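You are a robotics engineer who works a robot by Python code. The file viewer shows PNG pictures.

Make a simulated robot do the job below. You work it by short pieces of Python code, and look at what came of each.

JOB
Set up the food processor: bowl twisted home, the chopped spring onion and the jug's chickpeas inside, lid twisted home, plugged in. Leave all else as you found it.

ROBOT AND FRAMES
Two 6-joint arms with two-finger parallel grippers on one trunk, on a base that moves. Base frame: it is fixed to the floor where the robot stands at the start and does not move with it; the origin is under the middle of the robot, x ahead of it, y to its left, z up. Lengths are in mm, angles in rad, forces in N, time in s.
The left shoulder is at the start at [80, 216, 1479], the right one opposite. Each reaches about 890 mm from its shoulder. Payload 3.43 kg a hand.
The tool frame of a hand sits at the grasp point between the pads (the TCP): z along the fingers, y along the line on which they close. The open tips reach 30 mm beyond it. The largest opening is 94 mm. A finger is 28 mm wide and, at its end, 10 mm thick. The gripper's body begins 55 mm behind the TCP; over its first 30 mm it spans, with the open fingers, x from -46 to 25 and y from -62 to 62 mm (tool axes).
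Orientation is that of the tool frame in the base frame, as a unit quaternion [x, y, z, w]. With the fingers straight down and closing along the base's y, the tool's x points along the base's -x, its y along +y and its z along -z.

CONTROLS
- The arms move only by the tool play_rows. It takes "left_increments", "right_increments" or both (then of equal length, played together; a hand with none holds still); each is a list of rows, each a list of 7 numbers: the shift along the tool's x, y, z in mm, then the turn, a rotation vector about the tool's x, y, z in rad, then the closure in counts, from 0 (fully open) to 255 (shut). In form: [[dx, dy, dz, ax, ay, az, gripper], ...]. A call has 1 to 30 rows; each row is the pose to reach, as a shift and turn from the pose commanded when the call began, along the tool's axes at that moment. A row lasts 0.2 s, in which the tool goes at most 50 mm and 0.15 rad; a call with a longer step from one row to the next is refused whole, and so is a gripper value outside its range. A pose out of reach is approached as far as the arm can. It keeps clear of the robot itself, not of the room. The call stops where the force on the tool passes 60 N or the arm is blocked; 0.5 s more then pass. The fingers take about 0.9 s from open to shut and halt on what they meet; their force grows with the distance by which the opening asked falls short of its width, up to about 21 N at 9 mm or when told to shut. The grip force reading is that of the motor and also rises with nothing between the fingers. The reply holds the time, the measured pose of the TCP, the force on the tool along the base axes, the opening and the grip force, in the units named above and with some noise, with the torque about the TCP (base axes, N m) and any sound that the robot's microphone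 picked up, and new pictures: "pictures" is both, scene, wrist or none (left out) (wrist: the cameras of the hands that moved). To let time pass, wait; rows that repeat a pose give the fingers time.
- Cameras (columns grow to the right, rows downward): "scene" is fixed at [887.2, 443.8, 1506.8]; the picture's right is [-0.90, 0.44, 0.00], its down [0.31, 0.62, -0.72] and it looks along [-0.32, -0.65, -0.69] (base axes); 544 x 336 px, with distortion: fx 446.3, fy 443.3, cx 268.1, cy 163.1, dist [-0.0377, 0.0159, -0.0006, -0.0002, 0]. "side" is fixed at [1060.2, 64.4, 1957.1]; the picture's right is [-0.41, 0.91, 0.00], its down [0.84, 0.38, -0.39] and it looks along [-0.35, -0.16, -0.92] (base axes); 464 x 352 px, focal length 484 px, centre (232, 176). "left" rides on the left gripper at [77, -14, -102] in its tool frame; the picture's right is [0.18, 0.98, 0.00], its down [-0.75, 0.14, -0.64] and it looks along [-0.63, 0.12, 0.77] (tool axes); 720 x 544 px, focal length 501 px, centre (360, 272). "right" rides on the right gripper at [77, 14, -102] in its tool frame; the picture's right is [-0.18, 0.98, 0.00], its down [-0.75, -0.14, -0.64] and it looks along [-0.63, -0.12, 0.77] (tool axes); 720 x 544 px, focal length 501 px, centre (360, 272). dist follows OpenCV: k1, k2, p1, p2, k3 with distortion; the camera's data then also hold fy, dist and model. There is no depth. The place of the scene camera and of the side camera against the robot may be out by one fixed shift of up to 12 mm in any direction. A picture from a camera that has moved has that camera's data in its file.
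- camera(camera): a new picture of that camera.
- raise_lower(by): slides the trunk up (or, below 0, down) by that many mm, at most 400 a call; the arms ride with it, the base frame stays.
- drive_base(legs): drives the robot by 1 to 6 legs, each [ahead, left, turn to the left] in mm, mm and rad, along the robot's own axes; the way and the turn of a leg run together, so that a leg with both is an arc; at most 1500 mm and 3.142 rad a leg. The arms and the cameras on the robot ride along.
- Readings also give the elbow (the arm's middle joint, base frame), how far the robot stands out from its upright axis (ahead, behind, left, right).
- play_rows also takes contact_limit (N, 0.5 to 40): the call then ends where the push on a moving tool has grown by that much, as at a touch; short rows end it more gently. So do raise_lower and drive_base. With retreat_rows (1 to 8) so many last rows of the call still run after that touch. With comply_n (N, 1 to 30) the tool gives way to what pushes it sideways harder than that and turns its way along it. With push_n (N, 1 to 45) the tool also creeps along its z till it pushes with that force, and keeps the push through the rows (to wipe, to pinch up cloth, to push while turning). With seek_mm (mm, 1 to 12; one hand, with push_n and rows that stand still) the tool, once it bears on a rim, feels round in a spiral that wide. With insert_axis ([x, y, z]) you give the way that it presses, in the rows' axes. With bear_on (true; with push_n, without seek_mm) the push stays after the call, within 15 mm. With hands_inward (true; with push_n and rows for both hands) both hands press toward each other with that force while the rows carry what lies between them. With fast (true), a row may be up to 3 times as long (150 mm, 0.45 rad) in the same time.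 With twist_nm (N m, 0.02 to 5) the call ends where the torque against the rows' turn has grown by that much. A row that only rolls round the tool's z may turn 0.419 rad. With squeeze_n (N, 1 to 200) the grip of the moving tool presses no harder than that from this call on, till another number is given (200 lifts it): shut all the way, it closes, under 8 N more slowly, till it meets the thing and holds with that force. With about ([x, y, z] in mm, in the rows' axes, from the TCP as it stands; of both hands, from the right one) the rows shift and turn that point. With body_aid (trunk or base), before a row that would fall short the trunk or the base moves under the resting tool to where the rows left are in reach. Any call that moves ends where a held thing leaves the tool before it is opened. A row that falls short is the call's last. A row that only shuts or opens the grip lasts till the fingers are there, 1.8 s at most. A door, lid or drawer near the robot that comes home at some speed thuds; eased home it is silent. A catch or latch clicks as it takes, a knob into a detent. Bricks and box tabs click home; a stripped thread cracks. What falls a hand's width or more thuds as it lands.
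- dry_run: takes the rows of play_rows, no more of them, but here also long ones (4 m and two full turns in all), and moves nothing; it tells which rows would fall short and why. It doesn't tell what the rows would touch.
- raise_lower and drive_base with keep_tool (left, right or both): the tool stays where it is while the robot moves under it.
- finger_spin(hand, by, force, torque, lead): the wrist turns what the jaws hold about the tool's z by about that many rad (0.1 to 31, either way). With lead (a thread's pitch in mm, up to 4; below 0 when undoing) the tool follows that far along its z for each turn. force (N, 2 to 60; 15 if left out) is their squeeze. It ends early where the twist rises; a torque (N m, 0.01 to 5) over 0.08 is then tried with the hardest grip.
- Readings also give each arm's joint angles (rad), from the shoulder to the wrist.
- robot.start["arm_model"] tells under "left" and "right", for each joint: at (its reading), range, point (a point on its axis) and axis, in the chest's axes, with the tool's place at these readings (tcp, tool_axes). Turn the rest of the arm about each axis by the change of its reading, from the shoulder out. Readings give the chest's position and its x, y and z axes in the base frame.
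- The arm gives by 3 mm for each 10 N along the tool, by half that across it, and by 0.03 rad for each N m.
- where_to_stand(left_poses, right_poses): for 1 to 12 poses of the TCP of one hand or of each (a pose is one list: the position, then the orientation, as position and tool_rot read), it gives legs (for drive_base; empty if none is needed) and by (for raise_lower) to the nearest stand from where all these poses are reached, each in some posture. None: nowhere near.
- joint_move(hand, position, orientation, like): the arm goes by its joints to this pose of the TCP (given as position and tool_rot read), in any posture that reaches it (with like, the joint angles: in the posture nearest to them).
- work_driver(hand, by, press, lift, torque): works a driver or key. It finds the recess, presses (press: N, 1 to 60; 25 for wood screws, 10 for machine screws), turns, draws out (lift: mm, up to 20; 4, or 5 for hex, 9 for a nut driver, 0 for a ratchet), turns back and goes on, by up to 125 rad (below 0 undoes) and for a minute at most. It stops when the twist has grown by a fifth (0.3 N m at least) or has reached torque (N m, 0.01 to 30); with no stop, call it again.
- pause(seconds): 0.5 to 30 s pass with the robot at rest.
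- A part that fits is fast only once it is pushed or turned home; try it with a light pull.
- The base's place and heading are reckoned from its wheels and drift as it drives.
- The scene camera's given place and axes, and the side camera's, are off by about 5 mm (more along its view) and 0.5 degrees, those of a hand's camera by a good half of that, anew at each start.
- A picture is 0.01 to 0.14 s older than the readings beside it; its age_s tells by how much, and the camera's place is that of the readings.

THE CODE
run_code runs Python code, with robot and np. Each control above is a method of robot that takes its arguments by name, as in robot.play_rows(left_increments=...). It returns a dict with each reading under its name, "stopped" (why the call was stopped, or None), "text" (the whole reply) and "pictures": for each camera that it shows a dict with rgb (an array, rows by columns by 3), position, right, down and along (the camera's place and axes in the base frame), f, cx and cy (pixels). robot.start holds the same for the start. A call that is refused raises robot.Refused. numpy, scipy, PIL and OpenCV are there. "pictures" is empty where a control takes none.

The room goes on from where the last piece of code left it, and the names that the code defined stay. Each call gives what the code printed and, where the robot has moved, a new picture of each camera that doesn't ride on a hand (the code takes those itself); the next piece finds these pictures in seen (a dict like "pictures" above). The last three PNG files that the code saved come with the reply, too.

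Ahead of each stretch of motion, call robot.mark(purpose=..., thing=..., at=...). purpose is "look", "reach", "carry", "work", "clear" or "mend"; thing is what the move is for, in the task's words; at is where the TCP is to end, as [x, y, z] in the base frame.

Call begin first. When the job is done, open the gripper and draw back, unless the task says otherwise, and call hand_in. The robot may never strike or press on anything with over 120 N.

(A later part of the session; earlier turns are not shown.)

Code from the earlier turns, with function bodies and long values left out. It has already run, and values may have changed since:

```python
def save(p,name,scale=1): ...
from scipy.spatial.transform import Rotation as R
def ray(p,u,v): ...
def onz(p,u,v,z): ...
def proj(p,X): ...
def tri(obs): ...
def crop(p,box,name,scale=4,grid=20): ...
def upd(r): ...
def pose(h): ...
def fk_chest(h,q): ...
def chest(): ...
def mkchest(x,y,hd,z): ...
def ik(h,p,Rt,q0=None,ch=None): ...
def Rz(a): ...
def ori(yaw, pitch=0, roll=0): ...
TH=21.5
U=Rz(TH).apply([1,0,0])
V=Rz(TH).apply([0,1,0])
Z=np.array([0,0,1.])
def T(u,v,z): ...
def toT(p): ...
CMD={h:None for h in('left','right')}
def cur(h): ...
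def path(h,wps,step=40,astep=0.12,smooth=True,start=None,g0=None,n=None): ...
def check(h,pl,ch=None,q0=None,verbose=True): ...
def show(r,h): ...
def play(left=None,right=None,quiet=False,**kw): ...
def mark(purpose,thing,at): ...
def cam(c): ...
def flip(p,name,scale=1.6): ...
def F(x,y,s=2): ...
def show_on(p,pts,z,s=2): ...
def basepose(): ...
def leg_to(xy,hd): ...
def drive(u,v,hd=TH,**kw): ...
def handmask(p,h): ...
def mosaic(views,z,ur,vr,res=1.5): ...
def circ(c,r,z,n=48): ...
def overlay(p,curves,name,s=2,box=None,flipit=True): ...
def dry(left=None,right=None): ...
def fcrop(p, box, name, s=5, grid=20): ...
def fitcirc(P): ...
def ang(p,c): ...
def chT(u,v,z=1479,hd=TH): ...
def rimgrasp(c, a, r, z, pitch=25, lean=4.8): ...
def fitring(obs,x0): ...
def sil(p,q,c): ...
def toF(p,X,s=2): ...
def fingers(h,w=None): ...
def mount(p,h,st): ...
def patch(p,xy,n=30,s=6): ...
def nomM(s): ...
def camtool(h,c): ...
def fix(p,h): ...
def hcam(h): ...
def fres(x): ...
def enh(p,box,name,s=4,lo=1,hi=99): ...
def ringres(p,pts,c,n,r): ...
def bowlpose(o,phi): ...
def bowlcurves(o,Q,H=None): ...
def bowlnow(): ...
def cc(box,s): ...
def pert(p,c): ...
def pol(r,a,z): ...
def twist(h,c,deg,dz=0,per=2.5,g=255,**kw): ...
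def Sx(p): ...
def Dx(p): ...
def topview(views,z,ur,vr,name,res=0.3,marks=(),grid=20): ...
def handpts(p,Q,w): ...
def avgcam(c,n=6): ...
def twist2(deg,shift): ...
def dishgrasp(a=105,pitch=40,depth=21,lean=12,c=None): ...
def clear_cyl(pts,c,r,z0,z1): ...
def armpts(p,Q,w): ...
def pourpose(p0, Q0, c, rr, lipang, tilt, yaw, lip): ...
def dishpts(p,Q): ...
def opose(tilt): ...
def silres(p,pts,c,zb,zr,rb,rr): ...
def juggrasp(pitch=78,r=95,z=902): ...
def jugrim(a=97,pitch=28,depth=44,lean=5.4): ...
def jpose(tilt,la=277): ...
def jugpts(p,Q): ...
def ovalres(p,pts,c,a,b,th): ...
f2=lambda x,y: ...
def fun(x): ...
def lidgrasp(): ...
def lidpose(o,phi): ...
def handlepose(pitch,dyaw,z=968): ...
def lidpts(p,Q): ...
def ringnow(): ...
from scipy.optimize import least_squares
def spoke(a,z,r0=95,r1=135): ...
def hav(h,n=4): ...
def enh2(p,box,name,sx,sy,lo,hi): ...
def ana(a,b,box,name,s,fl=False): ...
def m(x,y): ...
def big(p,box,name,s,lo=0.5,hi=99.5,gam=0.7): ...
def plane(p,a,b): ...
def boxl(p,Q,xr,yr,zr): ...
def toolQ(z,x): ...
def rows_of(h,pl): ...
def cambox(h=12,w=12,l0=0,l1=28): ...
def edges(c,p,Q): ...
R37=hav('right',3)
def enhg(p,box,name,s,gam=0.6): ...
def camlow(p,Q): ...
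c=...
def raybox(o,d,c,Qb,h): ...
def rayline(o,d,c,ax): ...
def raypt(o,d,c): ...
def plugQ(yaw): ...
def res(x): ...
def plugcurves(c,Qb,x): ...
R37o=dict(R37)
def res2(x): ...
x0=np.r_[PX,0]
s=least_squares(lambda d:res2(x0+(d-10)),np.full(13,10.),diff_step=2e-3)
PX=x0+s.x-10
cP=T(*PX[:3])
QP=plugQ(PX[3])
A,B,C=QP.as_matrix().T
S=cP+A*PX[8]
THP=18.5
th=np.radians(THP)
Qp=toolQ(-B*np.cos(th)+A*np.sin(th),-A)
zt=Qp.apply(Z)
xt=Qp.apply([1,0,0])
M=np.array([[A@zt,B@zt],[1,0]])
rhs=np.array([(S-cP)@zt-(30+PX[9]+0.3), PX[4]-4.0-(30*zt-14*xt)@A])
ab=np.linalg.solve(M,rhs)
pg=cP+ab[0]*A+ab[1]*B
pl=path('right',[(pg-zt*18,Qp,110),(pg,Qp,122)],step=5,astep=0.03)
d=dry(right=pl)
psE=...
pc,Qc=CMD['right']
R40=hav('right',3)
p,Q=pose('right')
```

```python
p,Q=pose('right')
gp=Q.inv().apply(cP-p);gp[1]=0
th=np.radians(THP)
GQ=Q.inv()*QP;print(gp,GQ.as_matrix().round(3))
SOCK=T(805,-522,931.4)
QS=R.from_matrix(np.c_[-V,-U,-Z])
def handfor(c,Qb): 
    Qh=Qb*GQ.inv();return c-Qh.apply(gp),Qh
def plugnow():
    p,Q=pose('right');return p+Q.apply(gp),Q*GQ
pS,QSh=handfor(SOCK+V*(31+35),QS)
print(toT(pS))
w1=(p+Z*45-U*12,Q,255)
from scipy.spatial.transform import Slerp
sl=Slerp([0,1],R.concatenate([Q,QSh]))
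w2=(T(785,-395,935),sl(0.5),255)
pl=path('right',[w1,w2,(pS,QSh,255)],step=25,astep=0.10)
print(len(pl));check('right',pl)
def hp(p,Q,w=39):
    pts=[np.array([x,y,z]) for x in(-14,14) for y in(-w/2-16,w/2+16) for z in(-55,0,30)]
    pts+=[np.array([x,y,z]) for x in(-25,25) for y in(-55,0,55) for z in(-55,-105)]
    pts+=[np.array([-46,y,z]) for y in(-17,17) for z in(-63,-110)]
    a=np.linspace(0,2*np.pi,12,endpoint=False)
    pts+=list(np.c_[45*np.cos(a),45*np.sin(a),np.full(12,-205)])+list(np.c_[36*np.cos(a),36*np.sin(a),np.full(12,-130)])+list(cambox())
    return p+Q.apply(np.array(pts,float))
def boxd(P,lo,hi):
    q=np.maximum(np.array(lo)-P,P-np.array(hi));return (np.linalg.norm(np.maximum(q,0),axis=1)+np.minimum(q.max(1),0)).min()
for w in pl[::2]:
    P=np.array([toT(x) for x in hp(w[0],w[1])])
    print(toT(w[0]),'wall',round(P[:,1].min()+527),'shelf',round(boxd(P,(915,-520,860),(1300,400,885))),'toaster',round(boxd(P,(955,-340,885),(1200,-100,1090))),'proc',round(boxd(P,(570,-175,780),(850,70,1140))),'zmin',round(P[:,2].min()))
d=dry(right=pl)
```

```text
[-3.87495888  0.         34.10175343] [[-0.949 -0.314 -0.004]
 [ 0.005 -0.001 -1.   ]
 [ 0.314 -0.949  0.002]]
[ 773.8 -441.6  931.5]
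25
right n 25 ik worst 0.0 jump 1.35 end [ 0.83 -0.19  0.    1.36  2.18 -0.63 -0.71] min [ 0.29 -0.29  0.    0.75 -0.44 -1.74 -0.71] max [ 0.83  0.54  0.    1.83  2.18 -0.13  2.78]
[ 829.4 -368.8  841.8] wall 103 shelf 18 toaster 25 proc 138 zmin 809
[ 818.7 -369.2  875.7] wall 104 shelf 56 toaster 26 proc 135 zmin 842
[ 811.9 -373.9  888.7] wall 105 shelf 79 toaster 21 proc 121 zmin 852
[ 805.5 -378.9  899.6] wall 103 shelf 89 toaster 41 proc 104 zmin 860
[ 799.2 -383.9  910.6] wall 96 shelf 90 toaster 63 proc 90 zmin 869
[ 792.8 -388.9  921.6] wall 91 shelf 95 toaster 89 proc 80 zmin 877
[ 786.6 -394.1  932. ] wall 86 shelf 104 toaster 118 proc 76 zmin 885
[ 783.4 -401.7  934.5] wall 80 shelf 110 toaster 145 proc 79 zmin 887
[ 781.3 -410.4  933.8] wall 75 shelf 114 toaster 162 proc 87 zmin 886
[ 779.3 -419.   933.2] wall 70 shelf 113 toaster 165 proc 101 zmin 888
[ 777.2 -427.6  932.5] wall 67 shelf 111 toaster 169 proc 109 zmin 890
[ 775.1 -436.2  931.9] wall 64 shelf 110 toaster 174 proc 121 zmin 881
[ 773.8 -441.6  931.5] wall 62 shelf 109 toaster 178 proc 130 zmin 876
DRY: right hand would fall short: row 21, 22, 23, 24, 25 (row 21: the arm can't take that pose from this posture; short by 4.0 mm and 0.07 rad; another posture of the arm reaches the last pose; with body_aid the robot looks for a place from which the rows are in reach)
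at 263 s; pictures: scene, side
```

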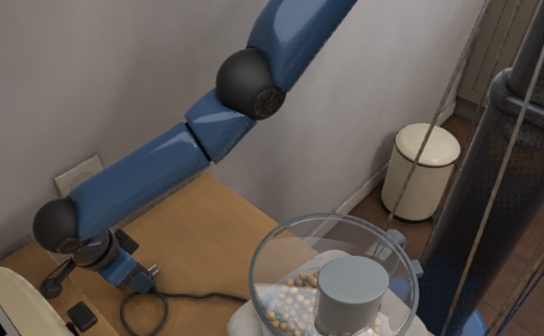

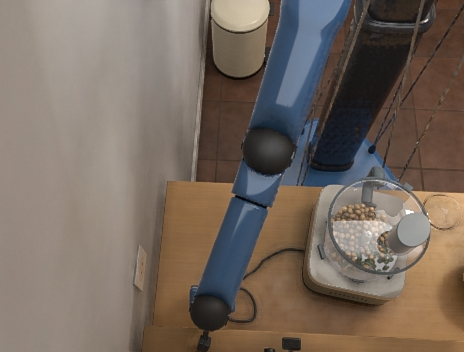

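```python
w1=(p+Z*45-U*14,ori(TH+2,-14,178),255)
w2=(T(790,-378,915),ori(TH+14,32,158),255)
w3=(T(775,-405,935),ori(TH+0,70,118),255)
pl=path('right',[w1,w2,w3,(pS,QSh,255)],step=25,astep=0.10)
print(len(pl));check('right',pl)
for w in pl[::2]:
    P=np.array([toT(x) for x in hp(w[0],w[1])])
    print(toT(w[0]),'wall',round(P[:,1].min()+527),'shelf',round(boxd(P,(915,-520,860),(1300,400,885))),'toaster',round(boxd(P,(955,-340,885),(1200,-100,1090))),'proc',round(boxd(P,(570,-175,780),(850,70,1140))),'zmin',round(P[:,2].min()))
d=dry(right=pl)
```

```text
29
right n 29 ik worst 0.0 jump 0.24 end [ 0.83 -0.19  0.    1.36  2.18 -0.63 -0.71] min [ 0.35 -0.22  0.    0.78 -0.11 -1.72 -0.71] max [ 0.88  0.52  0.    1.76  2.18 -0.61  2.77]
[ 829.  -368.8  841.7] wall 103 shelf 20 toaster 27 proc 138 zmin 809
[ 817.1 -368.5  874.8] wall 102 shelf 64 toaster 26 proc 135 zmin 842
[ 811.1 -370.3  884.8] wall 99 shelf 83 toaster 36 proc 135 zmin 854
[ 805.6 -372.3  892.6] wall 95 shelf 82 toaster 59 proc 137 zmin 860
[ 800.2 -374.3  900.4] wall 89 shelf 81 toaster 87 proc 140 zmin 865
[ 794.7 -376.3  908.2] wall 83 shelf 81 toaster 115 proc 145 zmin 871
[ 789.7 -379.1  915.3] wall 77 shelf 84 toaster 134 proc 151 zmin 875
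[ 786.2 -384.8  920. ] wall 77 shelf 89 toaster 137 proc 154 zmin 876
[ 782.9 -390.8  924.5] wall 78 shelf 98 toaster 141 proc 147 zmin 878
[ 779.5 -396.8  929. ] wall 77 shelf 108 toaster 147 proc 142 zmin 882
[ 776.2 -402.9  933.3] wall 75 shelf 117 toaster 153 proc 140 zmin 887
[ 774.8 -412.2  934.3] wall 71 shelf 118 toaster 160 proc 134 zmin 889
[ 774.4 -423.4  933.2] wall 67 shelf 114 toaster 167 proc 129 zmin 886
[ 774.1 -434.6  932.2] wall 64 shelf 111 toaster 173 proc 128 zmin 880
[ 773.8 -441.6  931.5] wall 62 shelf 109 toaster 178 proc 130 zmin 876
DRY: every row is in reach
at 267 s; pictures: scene, side
```

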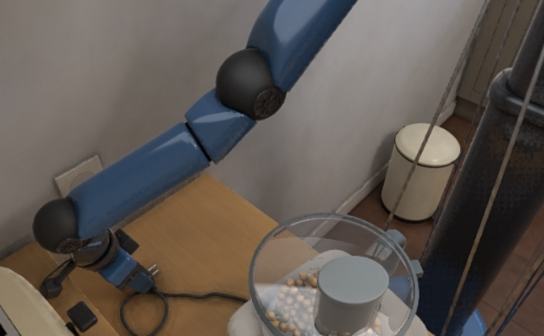

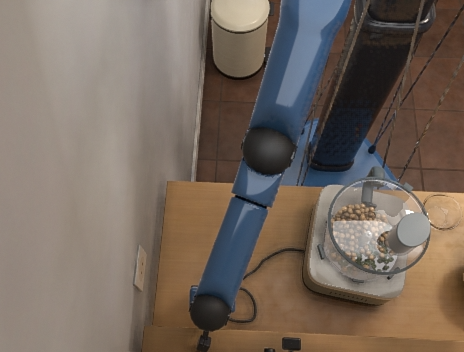

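```python
mark('carry','plug',handfor(SOCK+V*12,QS)[0])
r=play(right=pl,contact_limit=10)
R41=hav('right',3);cN,QN=plugnow()
holes=[[SOCK+U*9.5],[SOCK-U*9.5],[SOCK+U*a*40+Z*b*40 for a,b in((1,1),(1,-1),(-1,-1),(-1,1),(1,1))]]
overlay(R41,plugcurves(cN,QN,PX)+holes,'a.png',s=2)
psE=Sx(avgcam('scene',3));big(psE,(20,120,260,330),'b.png',5)
```

```text
right t 274.8 stop: None | pos [ 880.8 -126.7  931.8] T [ 773.1 -440.7  931.8] z [0.999 0.053 0.001] y [-0.001 -0.007  1.   ] F [0.3, 0.3, -1.0] M [0.09, 0.06, 0.05] w 39.2 g 21.1 q [0.827, -0.19, 0.0, 1.365, 2.189, -0.627, -0.716]
   right joints allow a turn about the tool's z of [3.665, -2.269]
  text: ["right joints allow a turn about the tool's z of: [3.665, -2.269]"]
at 276 s; pictures: scene, side, a.png, b.png
```

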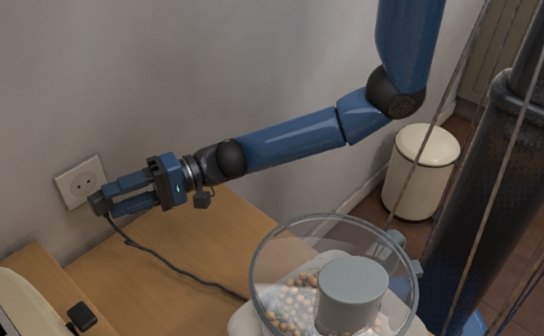

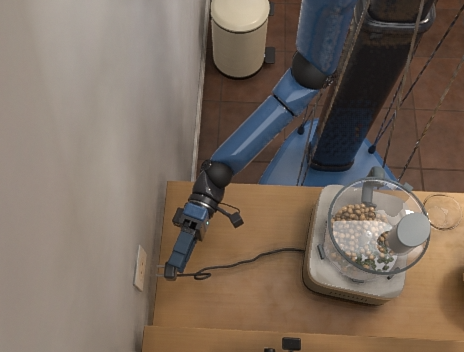

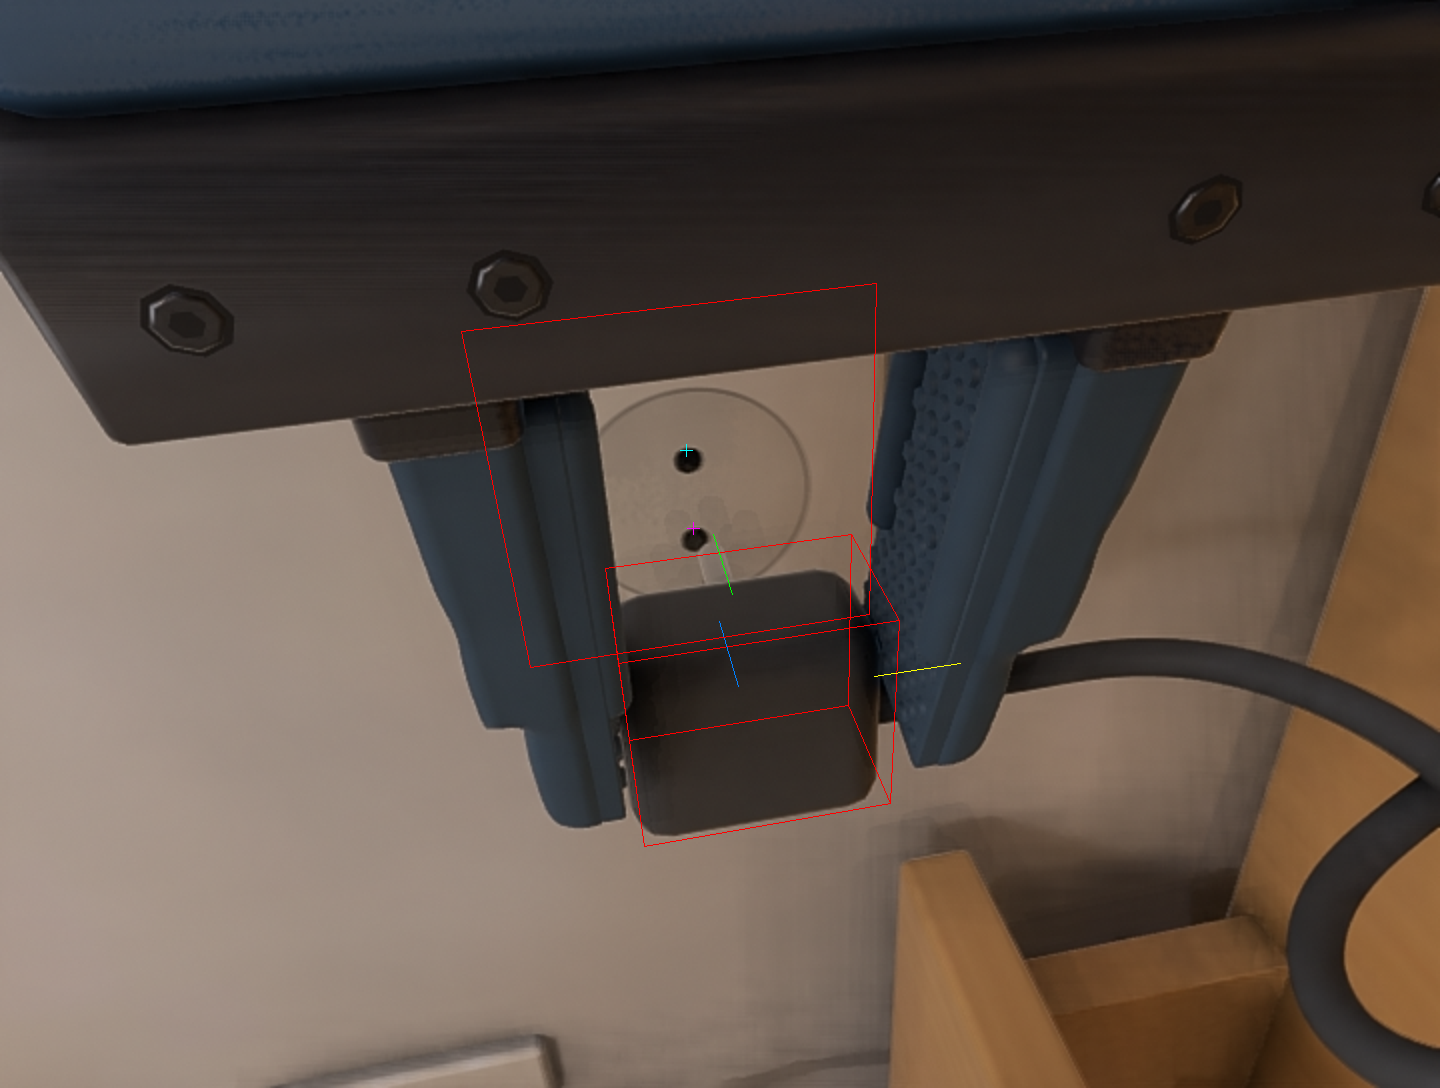

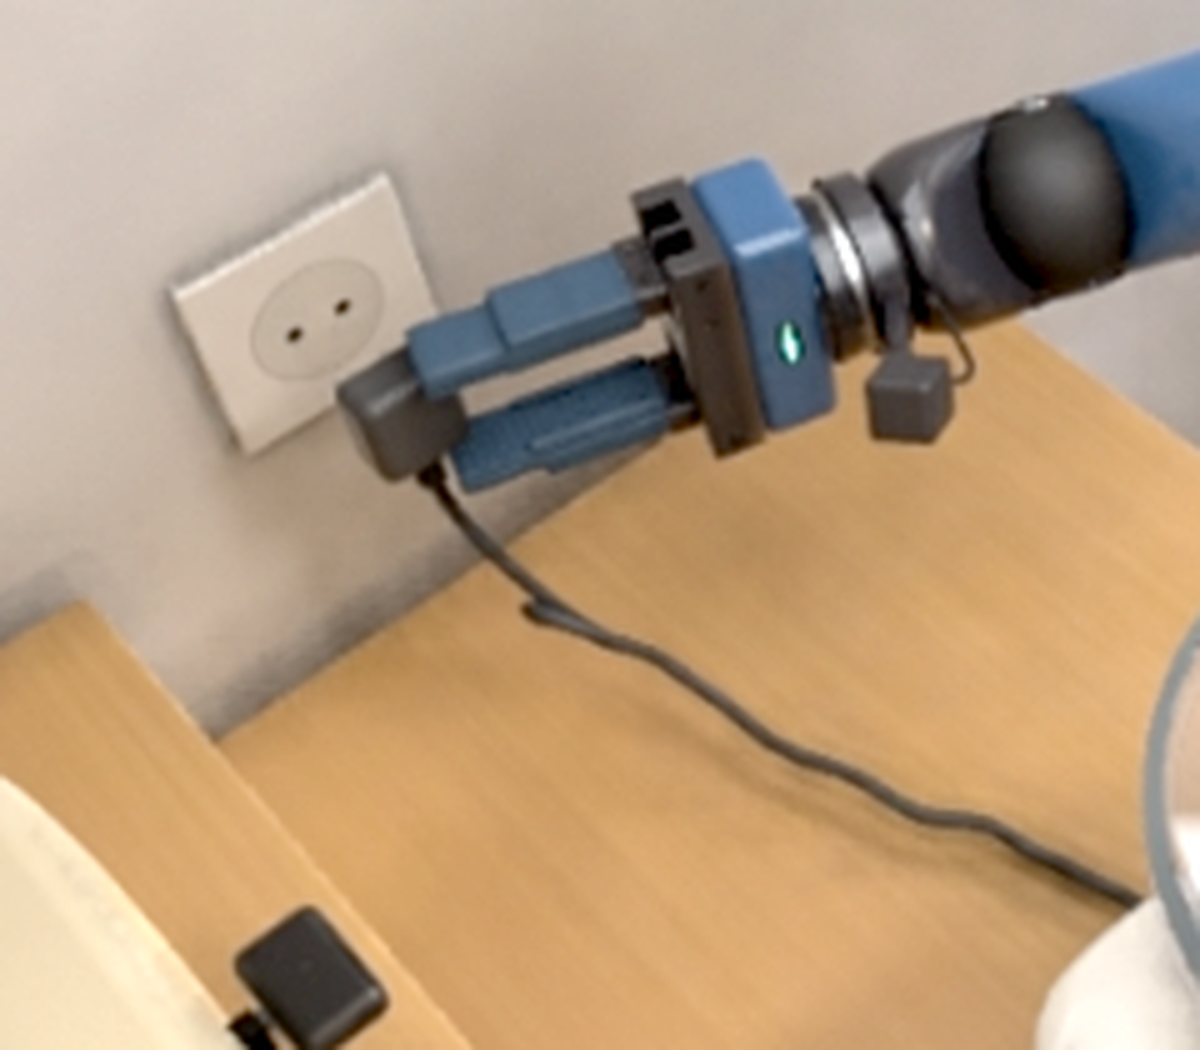

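```python
m41=enhg(R41,(290,185,460,425),'a.png',5,1.0)
pdE=Dx(avgcam('side',6));mq2=big(pdE,(125,235,200,300),'b.png',15,gam=1)
def blob(p,q,r=9):
    g=p['rgb'].astype(float).mean(2);x,y=int(round(q[0])),int(round(q[1]));w=g[y-r:y+r+1,x-r:x+r+1]
    bg=np.percentile(w,85);lo=w.min();k=np.clip(((bg+lo)/2+8-w)/16,0,1);yy,xx=np.mgrid[-r:r+1,-r:r+1]
    return x+(k*xx).sum()/k.sum(),y+(k*yy).sum()/k.sum()
h1=blob(R41,F(688,461));h2=blob(R41,F(694,540))
def onv(p,q,v):
    o,d=ray(p,*q);return o+d*((v-o@V)/(d@V))
for v in(-518,-520,-522,-524): 
    a,b=onv(R41,h1,v),onv(R41,h2,v);print(v,toT(a),toT(b),np.linalg.norm(a-b).round(2),toT((a+b)/2))
print(toT(cN),(QS.inv()*QN).as_rotvec(degrees=True))
```

```text
-518 [ 795.8 -518.   931.6] [ 814.8 -518.   931.7] 19.0 [ 805.3 -518.   931.7]
-520 [ 796.9 -520.   931.4] [ 816.1 -520.   931.5] 19.21 [ 806.5 -520.   931.4]
-522 [ 797.9 -522.   931.2] [ 817.3 -522.   931.3] 19.42 [ 807.6 -522.   931.2]
-524 [ 798.9 -524.   931. ] [ 818.5 -524.   931. ] 19.63 [ 808.7 -524.   931. ]
[ 804.2 -455.2  931.8] [ 0.23731635 -0.09463016  0.14458957]
at 280 s; pictures: a.png, b.png
```

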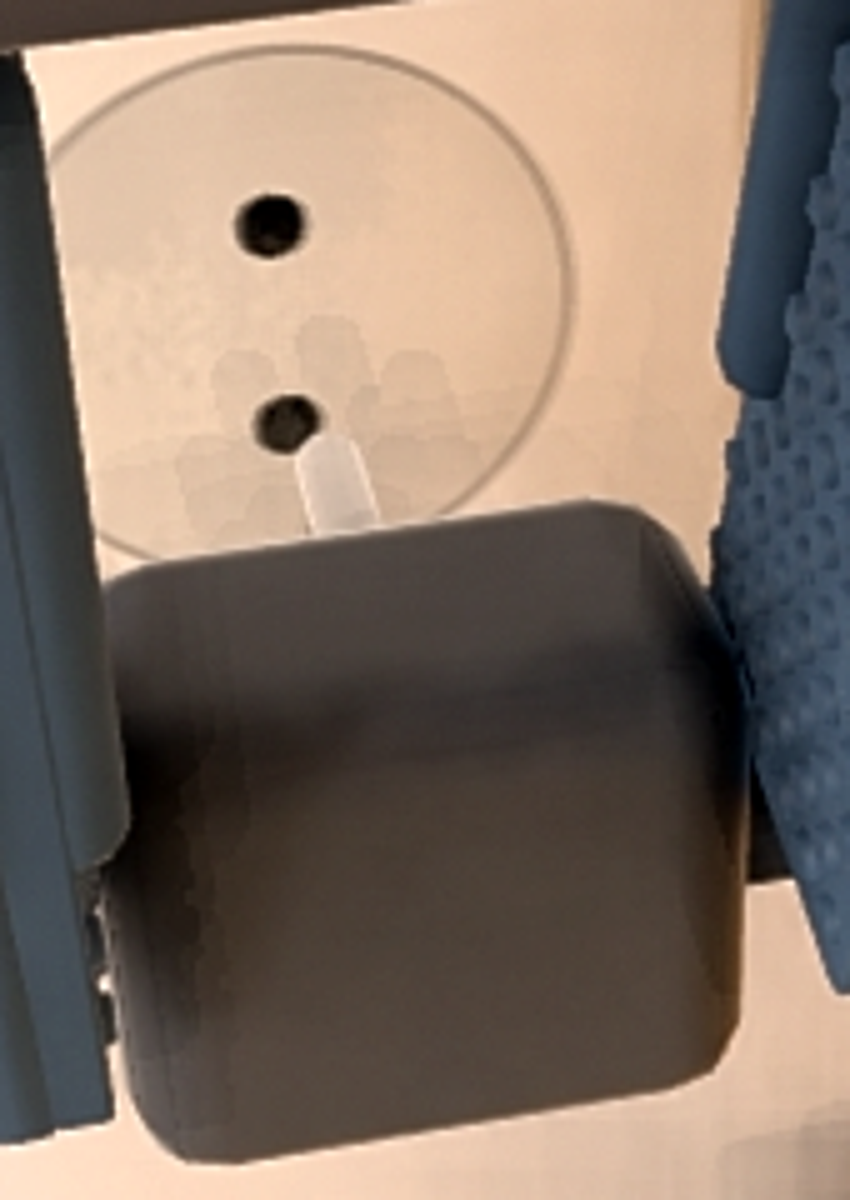

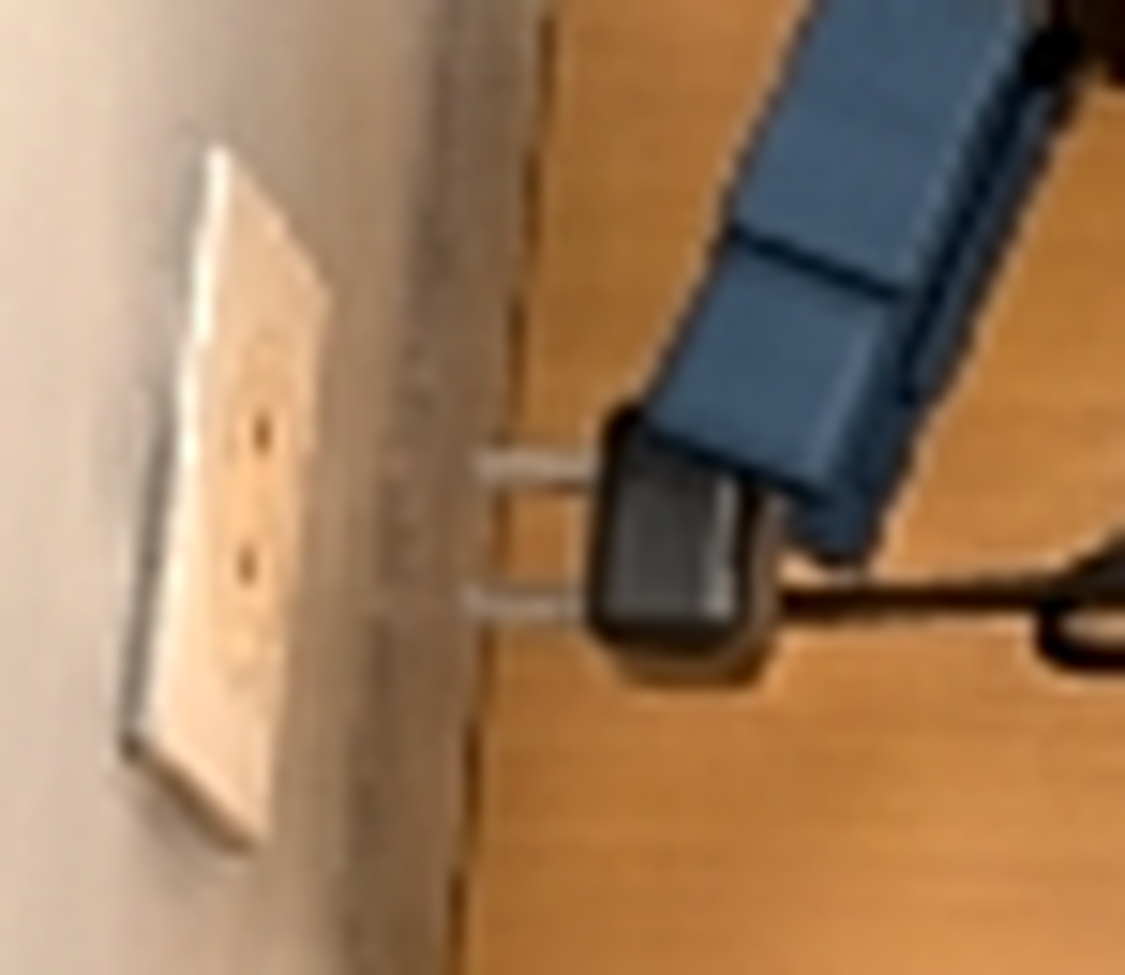

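```python
for nm,q in(('hole n',(263,433)),('hole f',(247,567)),('tip n',(477,463)),('tip f',(465,601)),('root n',(597,470)),('root f',(583,608))):
    print(nm,toT(onz(pdE,*mq2(*q),931)))
body41=[(150,563),(250,546),(420,523),(590,499),(640,513),(690,572),(745,720),(745,850),(739,1020),(712,1070),(670,1090),(450,1127),(240,1163),(185,1158),(135,1110),(118,1010)]
pin41=[(300,480),(364,470),(311,530),(379,520)];tip41=(325,433)
def resN(x):
    c=cN+U*x[0]+V*x[1]+Z*x[2];Qb=R.from_rotvec(U*x[3]/100+V*x[4]/100+Z*x[5]/100)*QN;h=PX[4:7]-PX[7];out=[]
    A,B,C=Qb.as_matrix().T
    for q in body41: out.append(raybox(*ray(R41,*m41(*q)),c,Qb,h)-PX[7])
    for q in pin41: out.append(rayline(*ray(R41,*m41(*q)),c+B*9.5,A)-PX[10])
    out.append(np.linalg.norm(raypt(*ray(R41,*m41(*tip41)),c+B*9.5+A*(PX[11]-PX[10])))-PX[10])
    return np.r_[out,x[:3]*0.15,x[3:]*0.15]
s=least_squares(lambda d:resN(d-10),np.full(6,10.),diff_step=2e-3);xn=s.x-10;print(xn.round(2),np.std(s.fun).round(2),np.round(s.fun,1))
```

```text
hole n [ 791.2 -519.2  931. ]
hole f [ 810.2 -519.3  931. ]
tip n [ 794.1 -488.5  931. ]
tip f [ 813.6 -488.2  931. ]
root n [ 794.4 -471.4  931. ]
root f [ 813.9 -471.5  931. ]
[ 3.01 -0.24  1.    0.38  0.38 -0.17] 0.15 [-0.1  0.  -0.1 -0.1 -0.2 -0.  -0.1  0.2  0.2  0.1 -0.1 -0.2 -0.2 -0.1  0.1  0.   0.1  0.2  0.3  0.1 -0.   0.5 -0.   0.2  0.1  0.1 -0. ]
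at 280 s; pictures: none, as the robot has not moved
```

```python
p,Q=pose('right');pc,Qc=CMD['right']
gp=Q.inv().apply(cN+U*xn[0]+V*xn[1]+Z*xn[2]-p)
dlt=-U*2.8-Z*0.9-V*27
pl=path('right',[(pc+dlt,Qc,255)],step=4.5)
r=play(right=pl,contact_limit=6)
print('moved',toT(pose('right')[0]-p))
R42=hav('right',3);m42=enhg(R42,(290,185,460,425),'a.png',5,1.0)
pdF=Dx(avgcam('side',6));mq2=big(pdF,(125,235,200,300),'b.png',15,gam=1)
```

```text
right t 286.1 stop: None | pos [ 889.3 -152.4  931.1] T [ 771.6 -467.7  931.1] z [ 0.998  0.055 -0.001] y [ 0.001 -0.007  1.   ] F [-1.7, 1.4, -1.4] M [0.05, 0.13, 0.04] w 39.2 g 20.4 q [0.901, -0.14, 0.0, 1.314, 2.108, -0.684, -0.651]
   right joints allow a turn about the tool's z of [3.665, -2.269]
  text: ["right joints allow a turn about the tool's z of: [3.665, -2.269]"]
moved [ -1.5 -27.   -0.7]
at 287 s; pictures: scene, side, a.png, b.png
```

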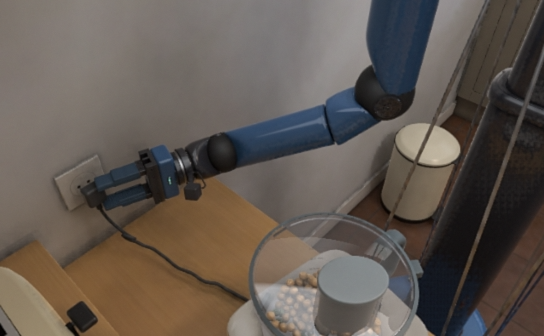

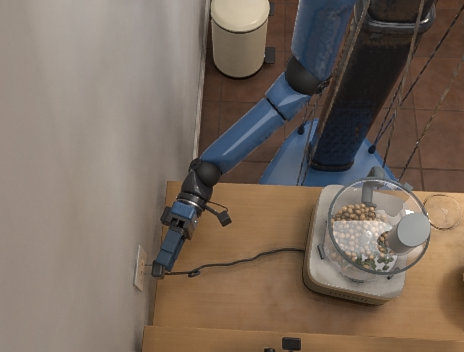

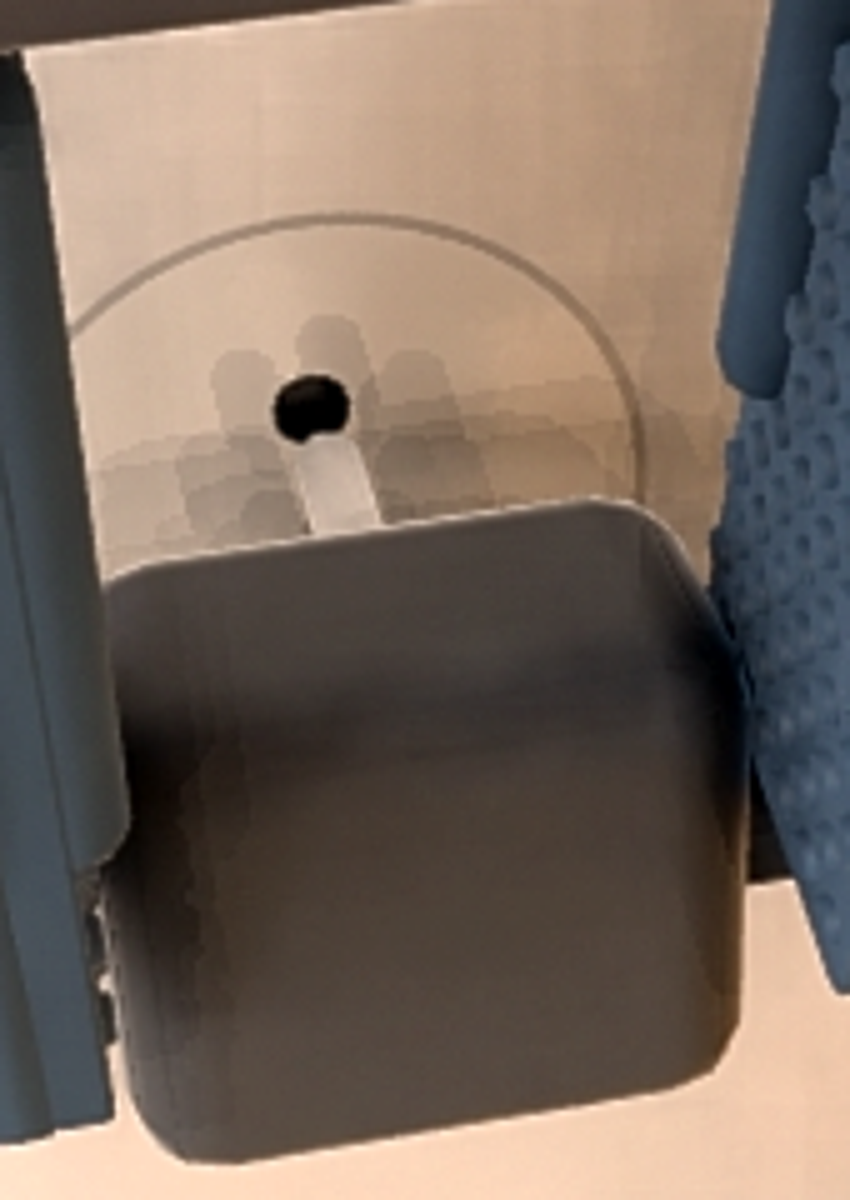

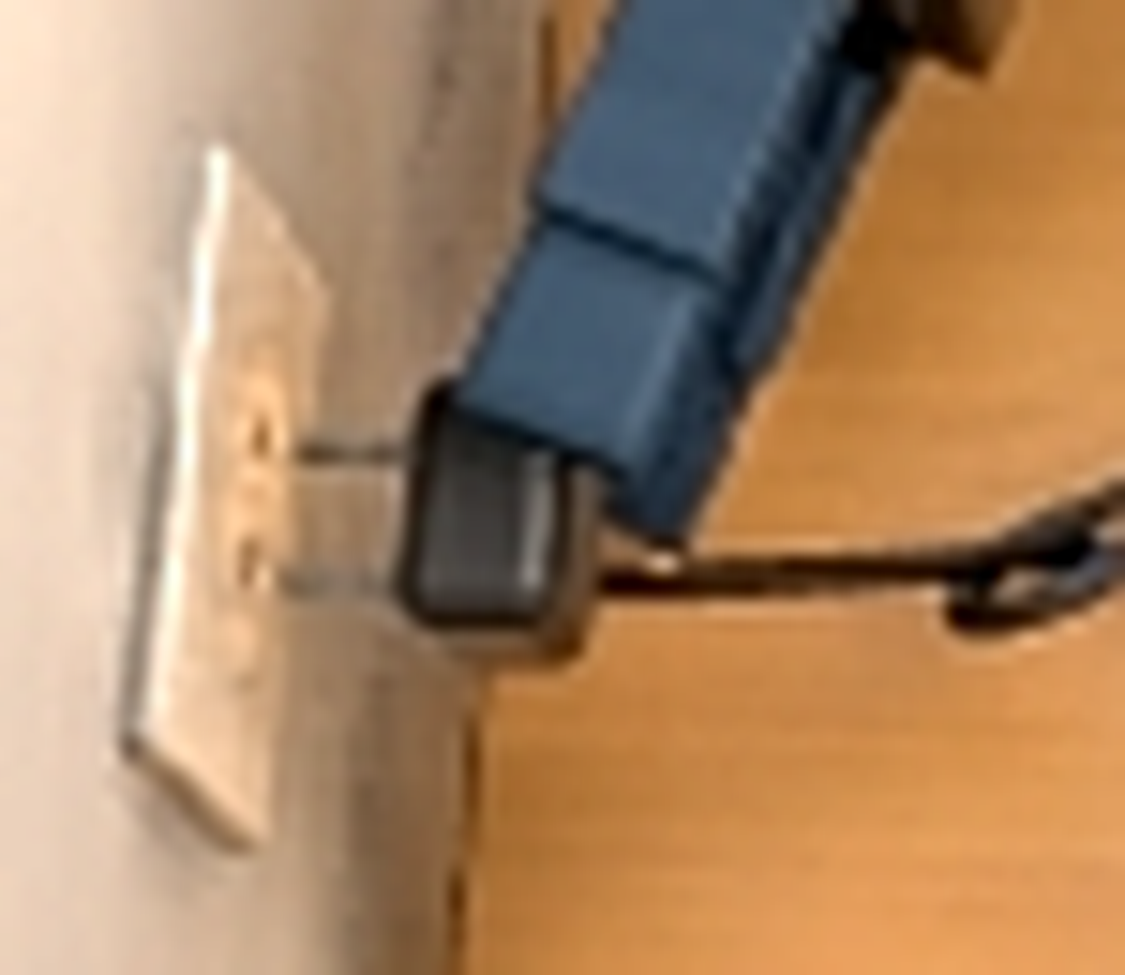

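```python
hn=m42(311,410)
X,e=tri([(R41,*h1),(R42,*hn)]);print('hole',toT(X),e)
c2,Q2=plugnow();A2,B2,C2=Q2.as_matrix().T
tip=c2+B2*9.5+A2*PX[11];print('tip',toT(tip))
for v in(-516,-517.3,-519): print(v,toT(onv(R42,hn,v)-tip))
for nm,q in(('hole n',(262,433)),('hole f',(247,567)),('pin n',(340,452)),('pin f',(330,585)),('body front',(402,520))):
    print(nm,toT(onz(pdF,*mq2(*q),931)))
print(toT(onz(pdE,*mq2(590,540),931)))
```

```text
hole [ 796.7 -519.9  930.8] [0.7, 0.7]
tip [ 796.2 -513.3  931.9]
-516 [-1.9 -2.7 -1.4]
-517.3 [-1.1 -4.  -1.5]
-519 [-0.1 -5.7 -1.7]
hole n [ 791.2 -519.4  931. ]
hole f [ 810.2 -519.3  931. ]
pin n [ 793.4 -508.   931. ]
pin f [ 812.2 -507.4  931. ]
body front [ 802.7 -498.2  931. ]
[ 804.3 -471.5  931. ]
at 287 s; pictures: none, as the robot has not moved
```

```python
p,Q=pose('right');pc,Qc=CMD['right'];p_pre=p.copy()
a=pc-U*1.9-Z*1.5-V*1.5
pl=path('right',[(a,Qc,255),(a-V*24,Qc,255)],step=1.6,smooth=False)
print(len(pl))
mark('work','plug',a-V*22)
r=play(right=pl,contact_limit=10)
print('moved',toT(pose('right')[0]-p))
R43=hav('right',3);m42=enhg(R43,(290,185,460,425),'a.png',5,1.0)
pdF=Dx(avgcam('side',6));mq2=big(pdF,(125,200,200,300),'b.png',11,gam=1)
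```

```text
19
right t 290.0 stop: stopped in row 10 (right hand): the force on the tool changed by as much as was asked; the commanded pose now lies on the row's line, as far along as the tool got | pos [ 886.7 -158.3  927.6] T [ 767.  -472.3  927.6] z [0.998 0.063 0.003] y [-0.003 -0.003  1.   ] F [-0.6, 3.4, -2.2] M [0.08, 0.18, 0.16] w 39.2 g 20.3 q [0.929, -0.124, 0.0, 1.288, 2.087, -0.719, -0.641]
   right joints allow a turn about the tool's z of [3.665, -2.269]
   stopped in row 10 (right hand) the force on the tool changed by as much as was asked; the commanded pose now lies on the row's line, as far along as the tool got
  text: ["right joints allow a turn about the tool's z of: [3.665, -2.269]"]
moved [-4.6 -4.5 -3.5]
at 291 s; pictures: scene, side, a.png, b.png
```

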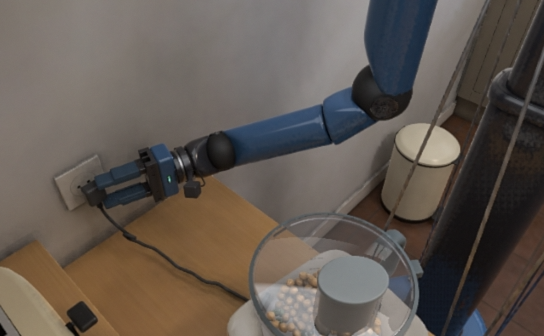

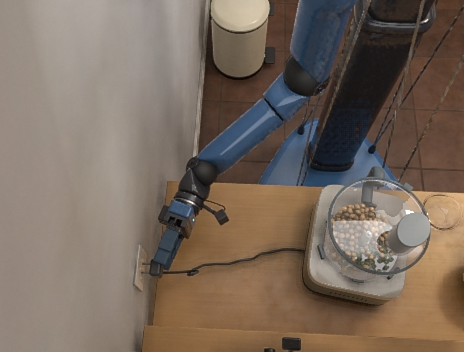

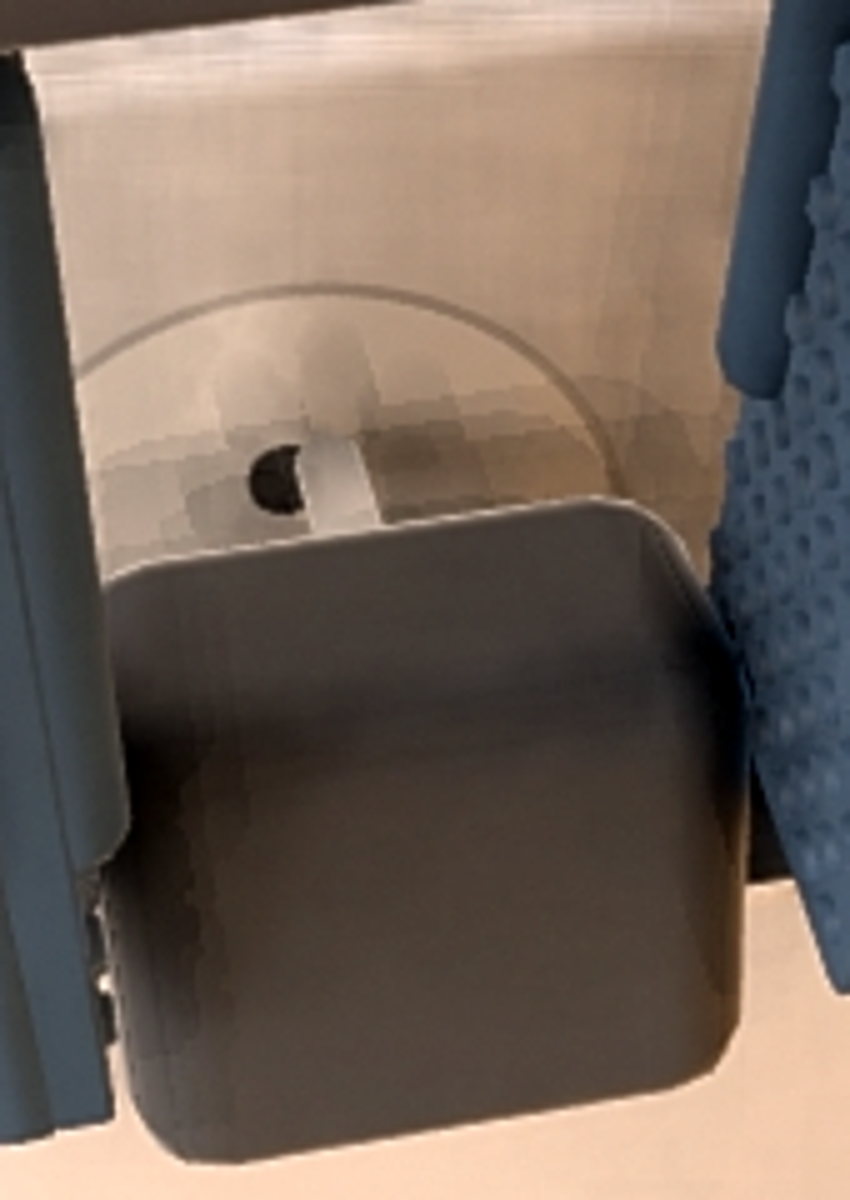

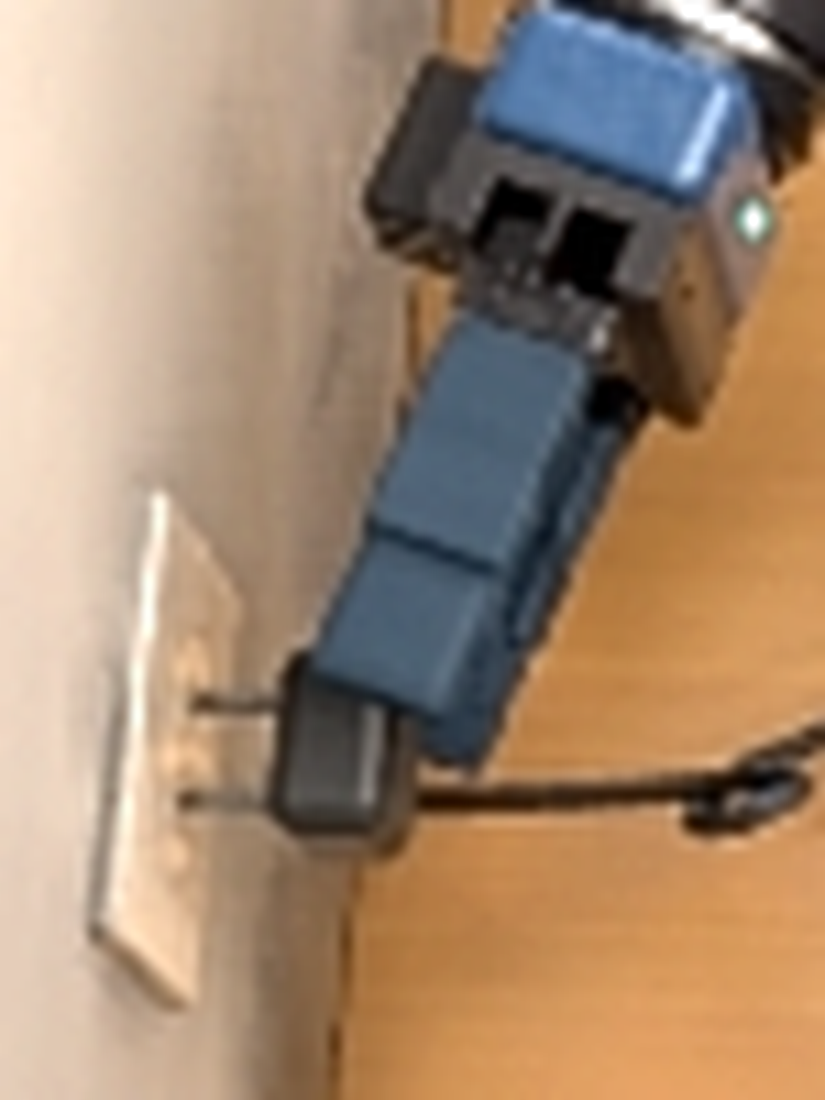

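```python
c2,Q2=plugnow();A2,B2,C2=Q2.as_matrix().T
tip=c2+B2*9.5+A2*PX[11];print('tip',toT(tip),(QS.inv()*Q2).as_rotvec(degrees=True))
hn=m42(288,480)
off=onv(R43,hn,tip@V)-tip;print(toT(off), 'hole',toT(onv(R43,hn,tip@V)))
overlay(R43,plugcurves(c2,Q2,PX),'a.png',s=10,box=(320,250,400,320))
```

```text
tip [ 792.  -517.6  928.7] [ 0.26830307  0.15969186 -0.42820541]
[ 2.3 -0.   2.2] hole [ 794.3 -517.6  931. ]
at 291 s; pictures: a.png
```

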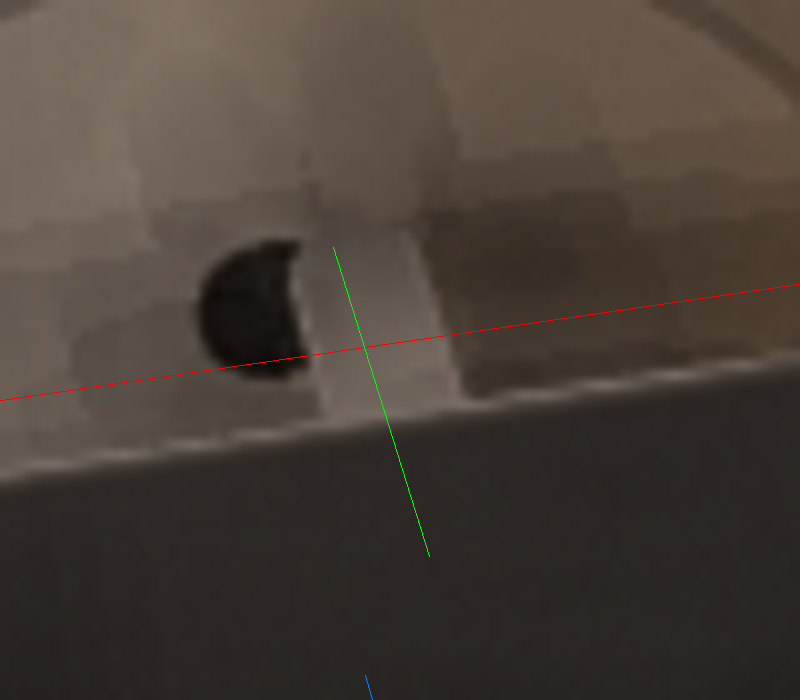

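```python
p,Q=pose('right')
d=U*2.4+Z*2.5+V*0.3
rows=[list(map(float,np.r_[Q.inv().apply(d*k),0,0,0]))+[255] for k in(0.5,1,1)]
r=upd(robot.play_rows(right_increments=rows));show(r,'right');print('moved',toT(pose('right')[0]-p))
R44=hav('right',2);m42=enhg(R44,(290,185,460,425),'a.png',5,1.0)
p1,Q=pose('right')
r=upd(robot.play_rows(right_increments=[[0,0,0,0,0,0,255]]*5,push_n=22,seek_mm=4,insert_axis=list(map(float,Q.inv().apply(-V)))));CMD['right']=None
show(r,'right');print('moved',toT(pose('right')[0]-p1))
R45=hav('right',2);enhg(R45,(290,185,460,425),'b.png',5,1.0)
pdF=Dx(avgcam('side',6));mq2=big(pdF,(125,200,200,300),'c.png',11,gam=1)
```

```text
right t 296.0 stop: None | pos [ 891.2 -159.2  932.4] T [ 770.8 -474.7  932.4] z [ 0.998  0.057 -0.001] y [ 0.001 -0.005  1.   ] F [-0.7, 0.4, -1.1] M [0.06, 0.07, 0.03] w 39.2 g 20.4 q [0.916, -0.129, 0.0, 1.311, 2.084, -0.695, -0.627]
   right joints allow a turn about the tool's z of [3.665, -2.269]
  text: ["right joints allow a turn about the tool's z of: [3.665, -2.269]"]
moved [ 3.9 -2.5  4.8]
right t 303.9 stop: stopped in row 5 (right hand): it sank and bears again, or is held from two sides; the commanded pose is now the measured one | pos [ 894.  -172.9  928.8] T [ 768.4 -488.5  928.8] z [0.987 0.159 0.007] y [-0.007 -0.002  1.   ] F [-2.1, 8.1, 1.8] M [-0.04, -0.1, 0.13] w 39.2 g 20.6 q [1.016, -0.058, 0.0, 1.225, 1.944, -0.873, -0.541]
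   left_mean force [0.05, 0.02, -0.03]
   right_mean force [-5.05, 8.07, -1.47]
   right joints allow a turn about the tool's z of [3.491, -2.443]
   the right tool went since the first touch [0.8, -10.9, -0.6]
   stopped in row 5 (right hand) it sank and bears again, or is held from two sides; the commanded pose is now the measured one
  text: ['left_mean force: [0.05, 0.02, -0.03]', 'right_mean force: [-5.05, 8.07, -1.47]', "right joints allow a turn about the tool's z of: [3.491, -2.443]"]
moved [ -2.4 -13.8  -3.6]
at 305 s; pictures: scene, side, a.png, b.png, c.png
```

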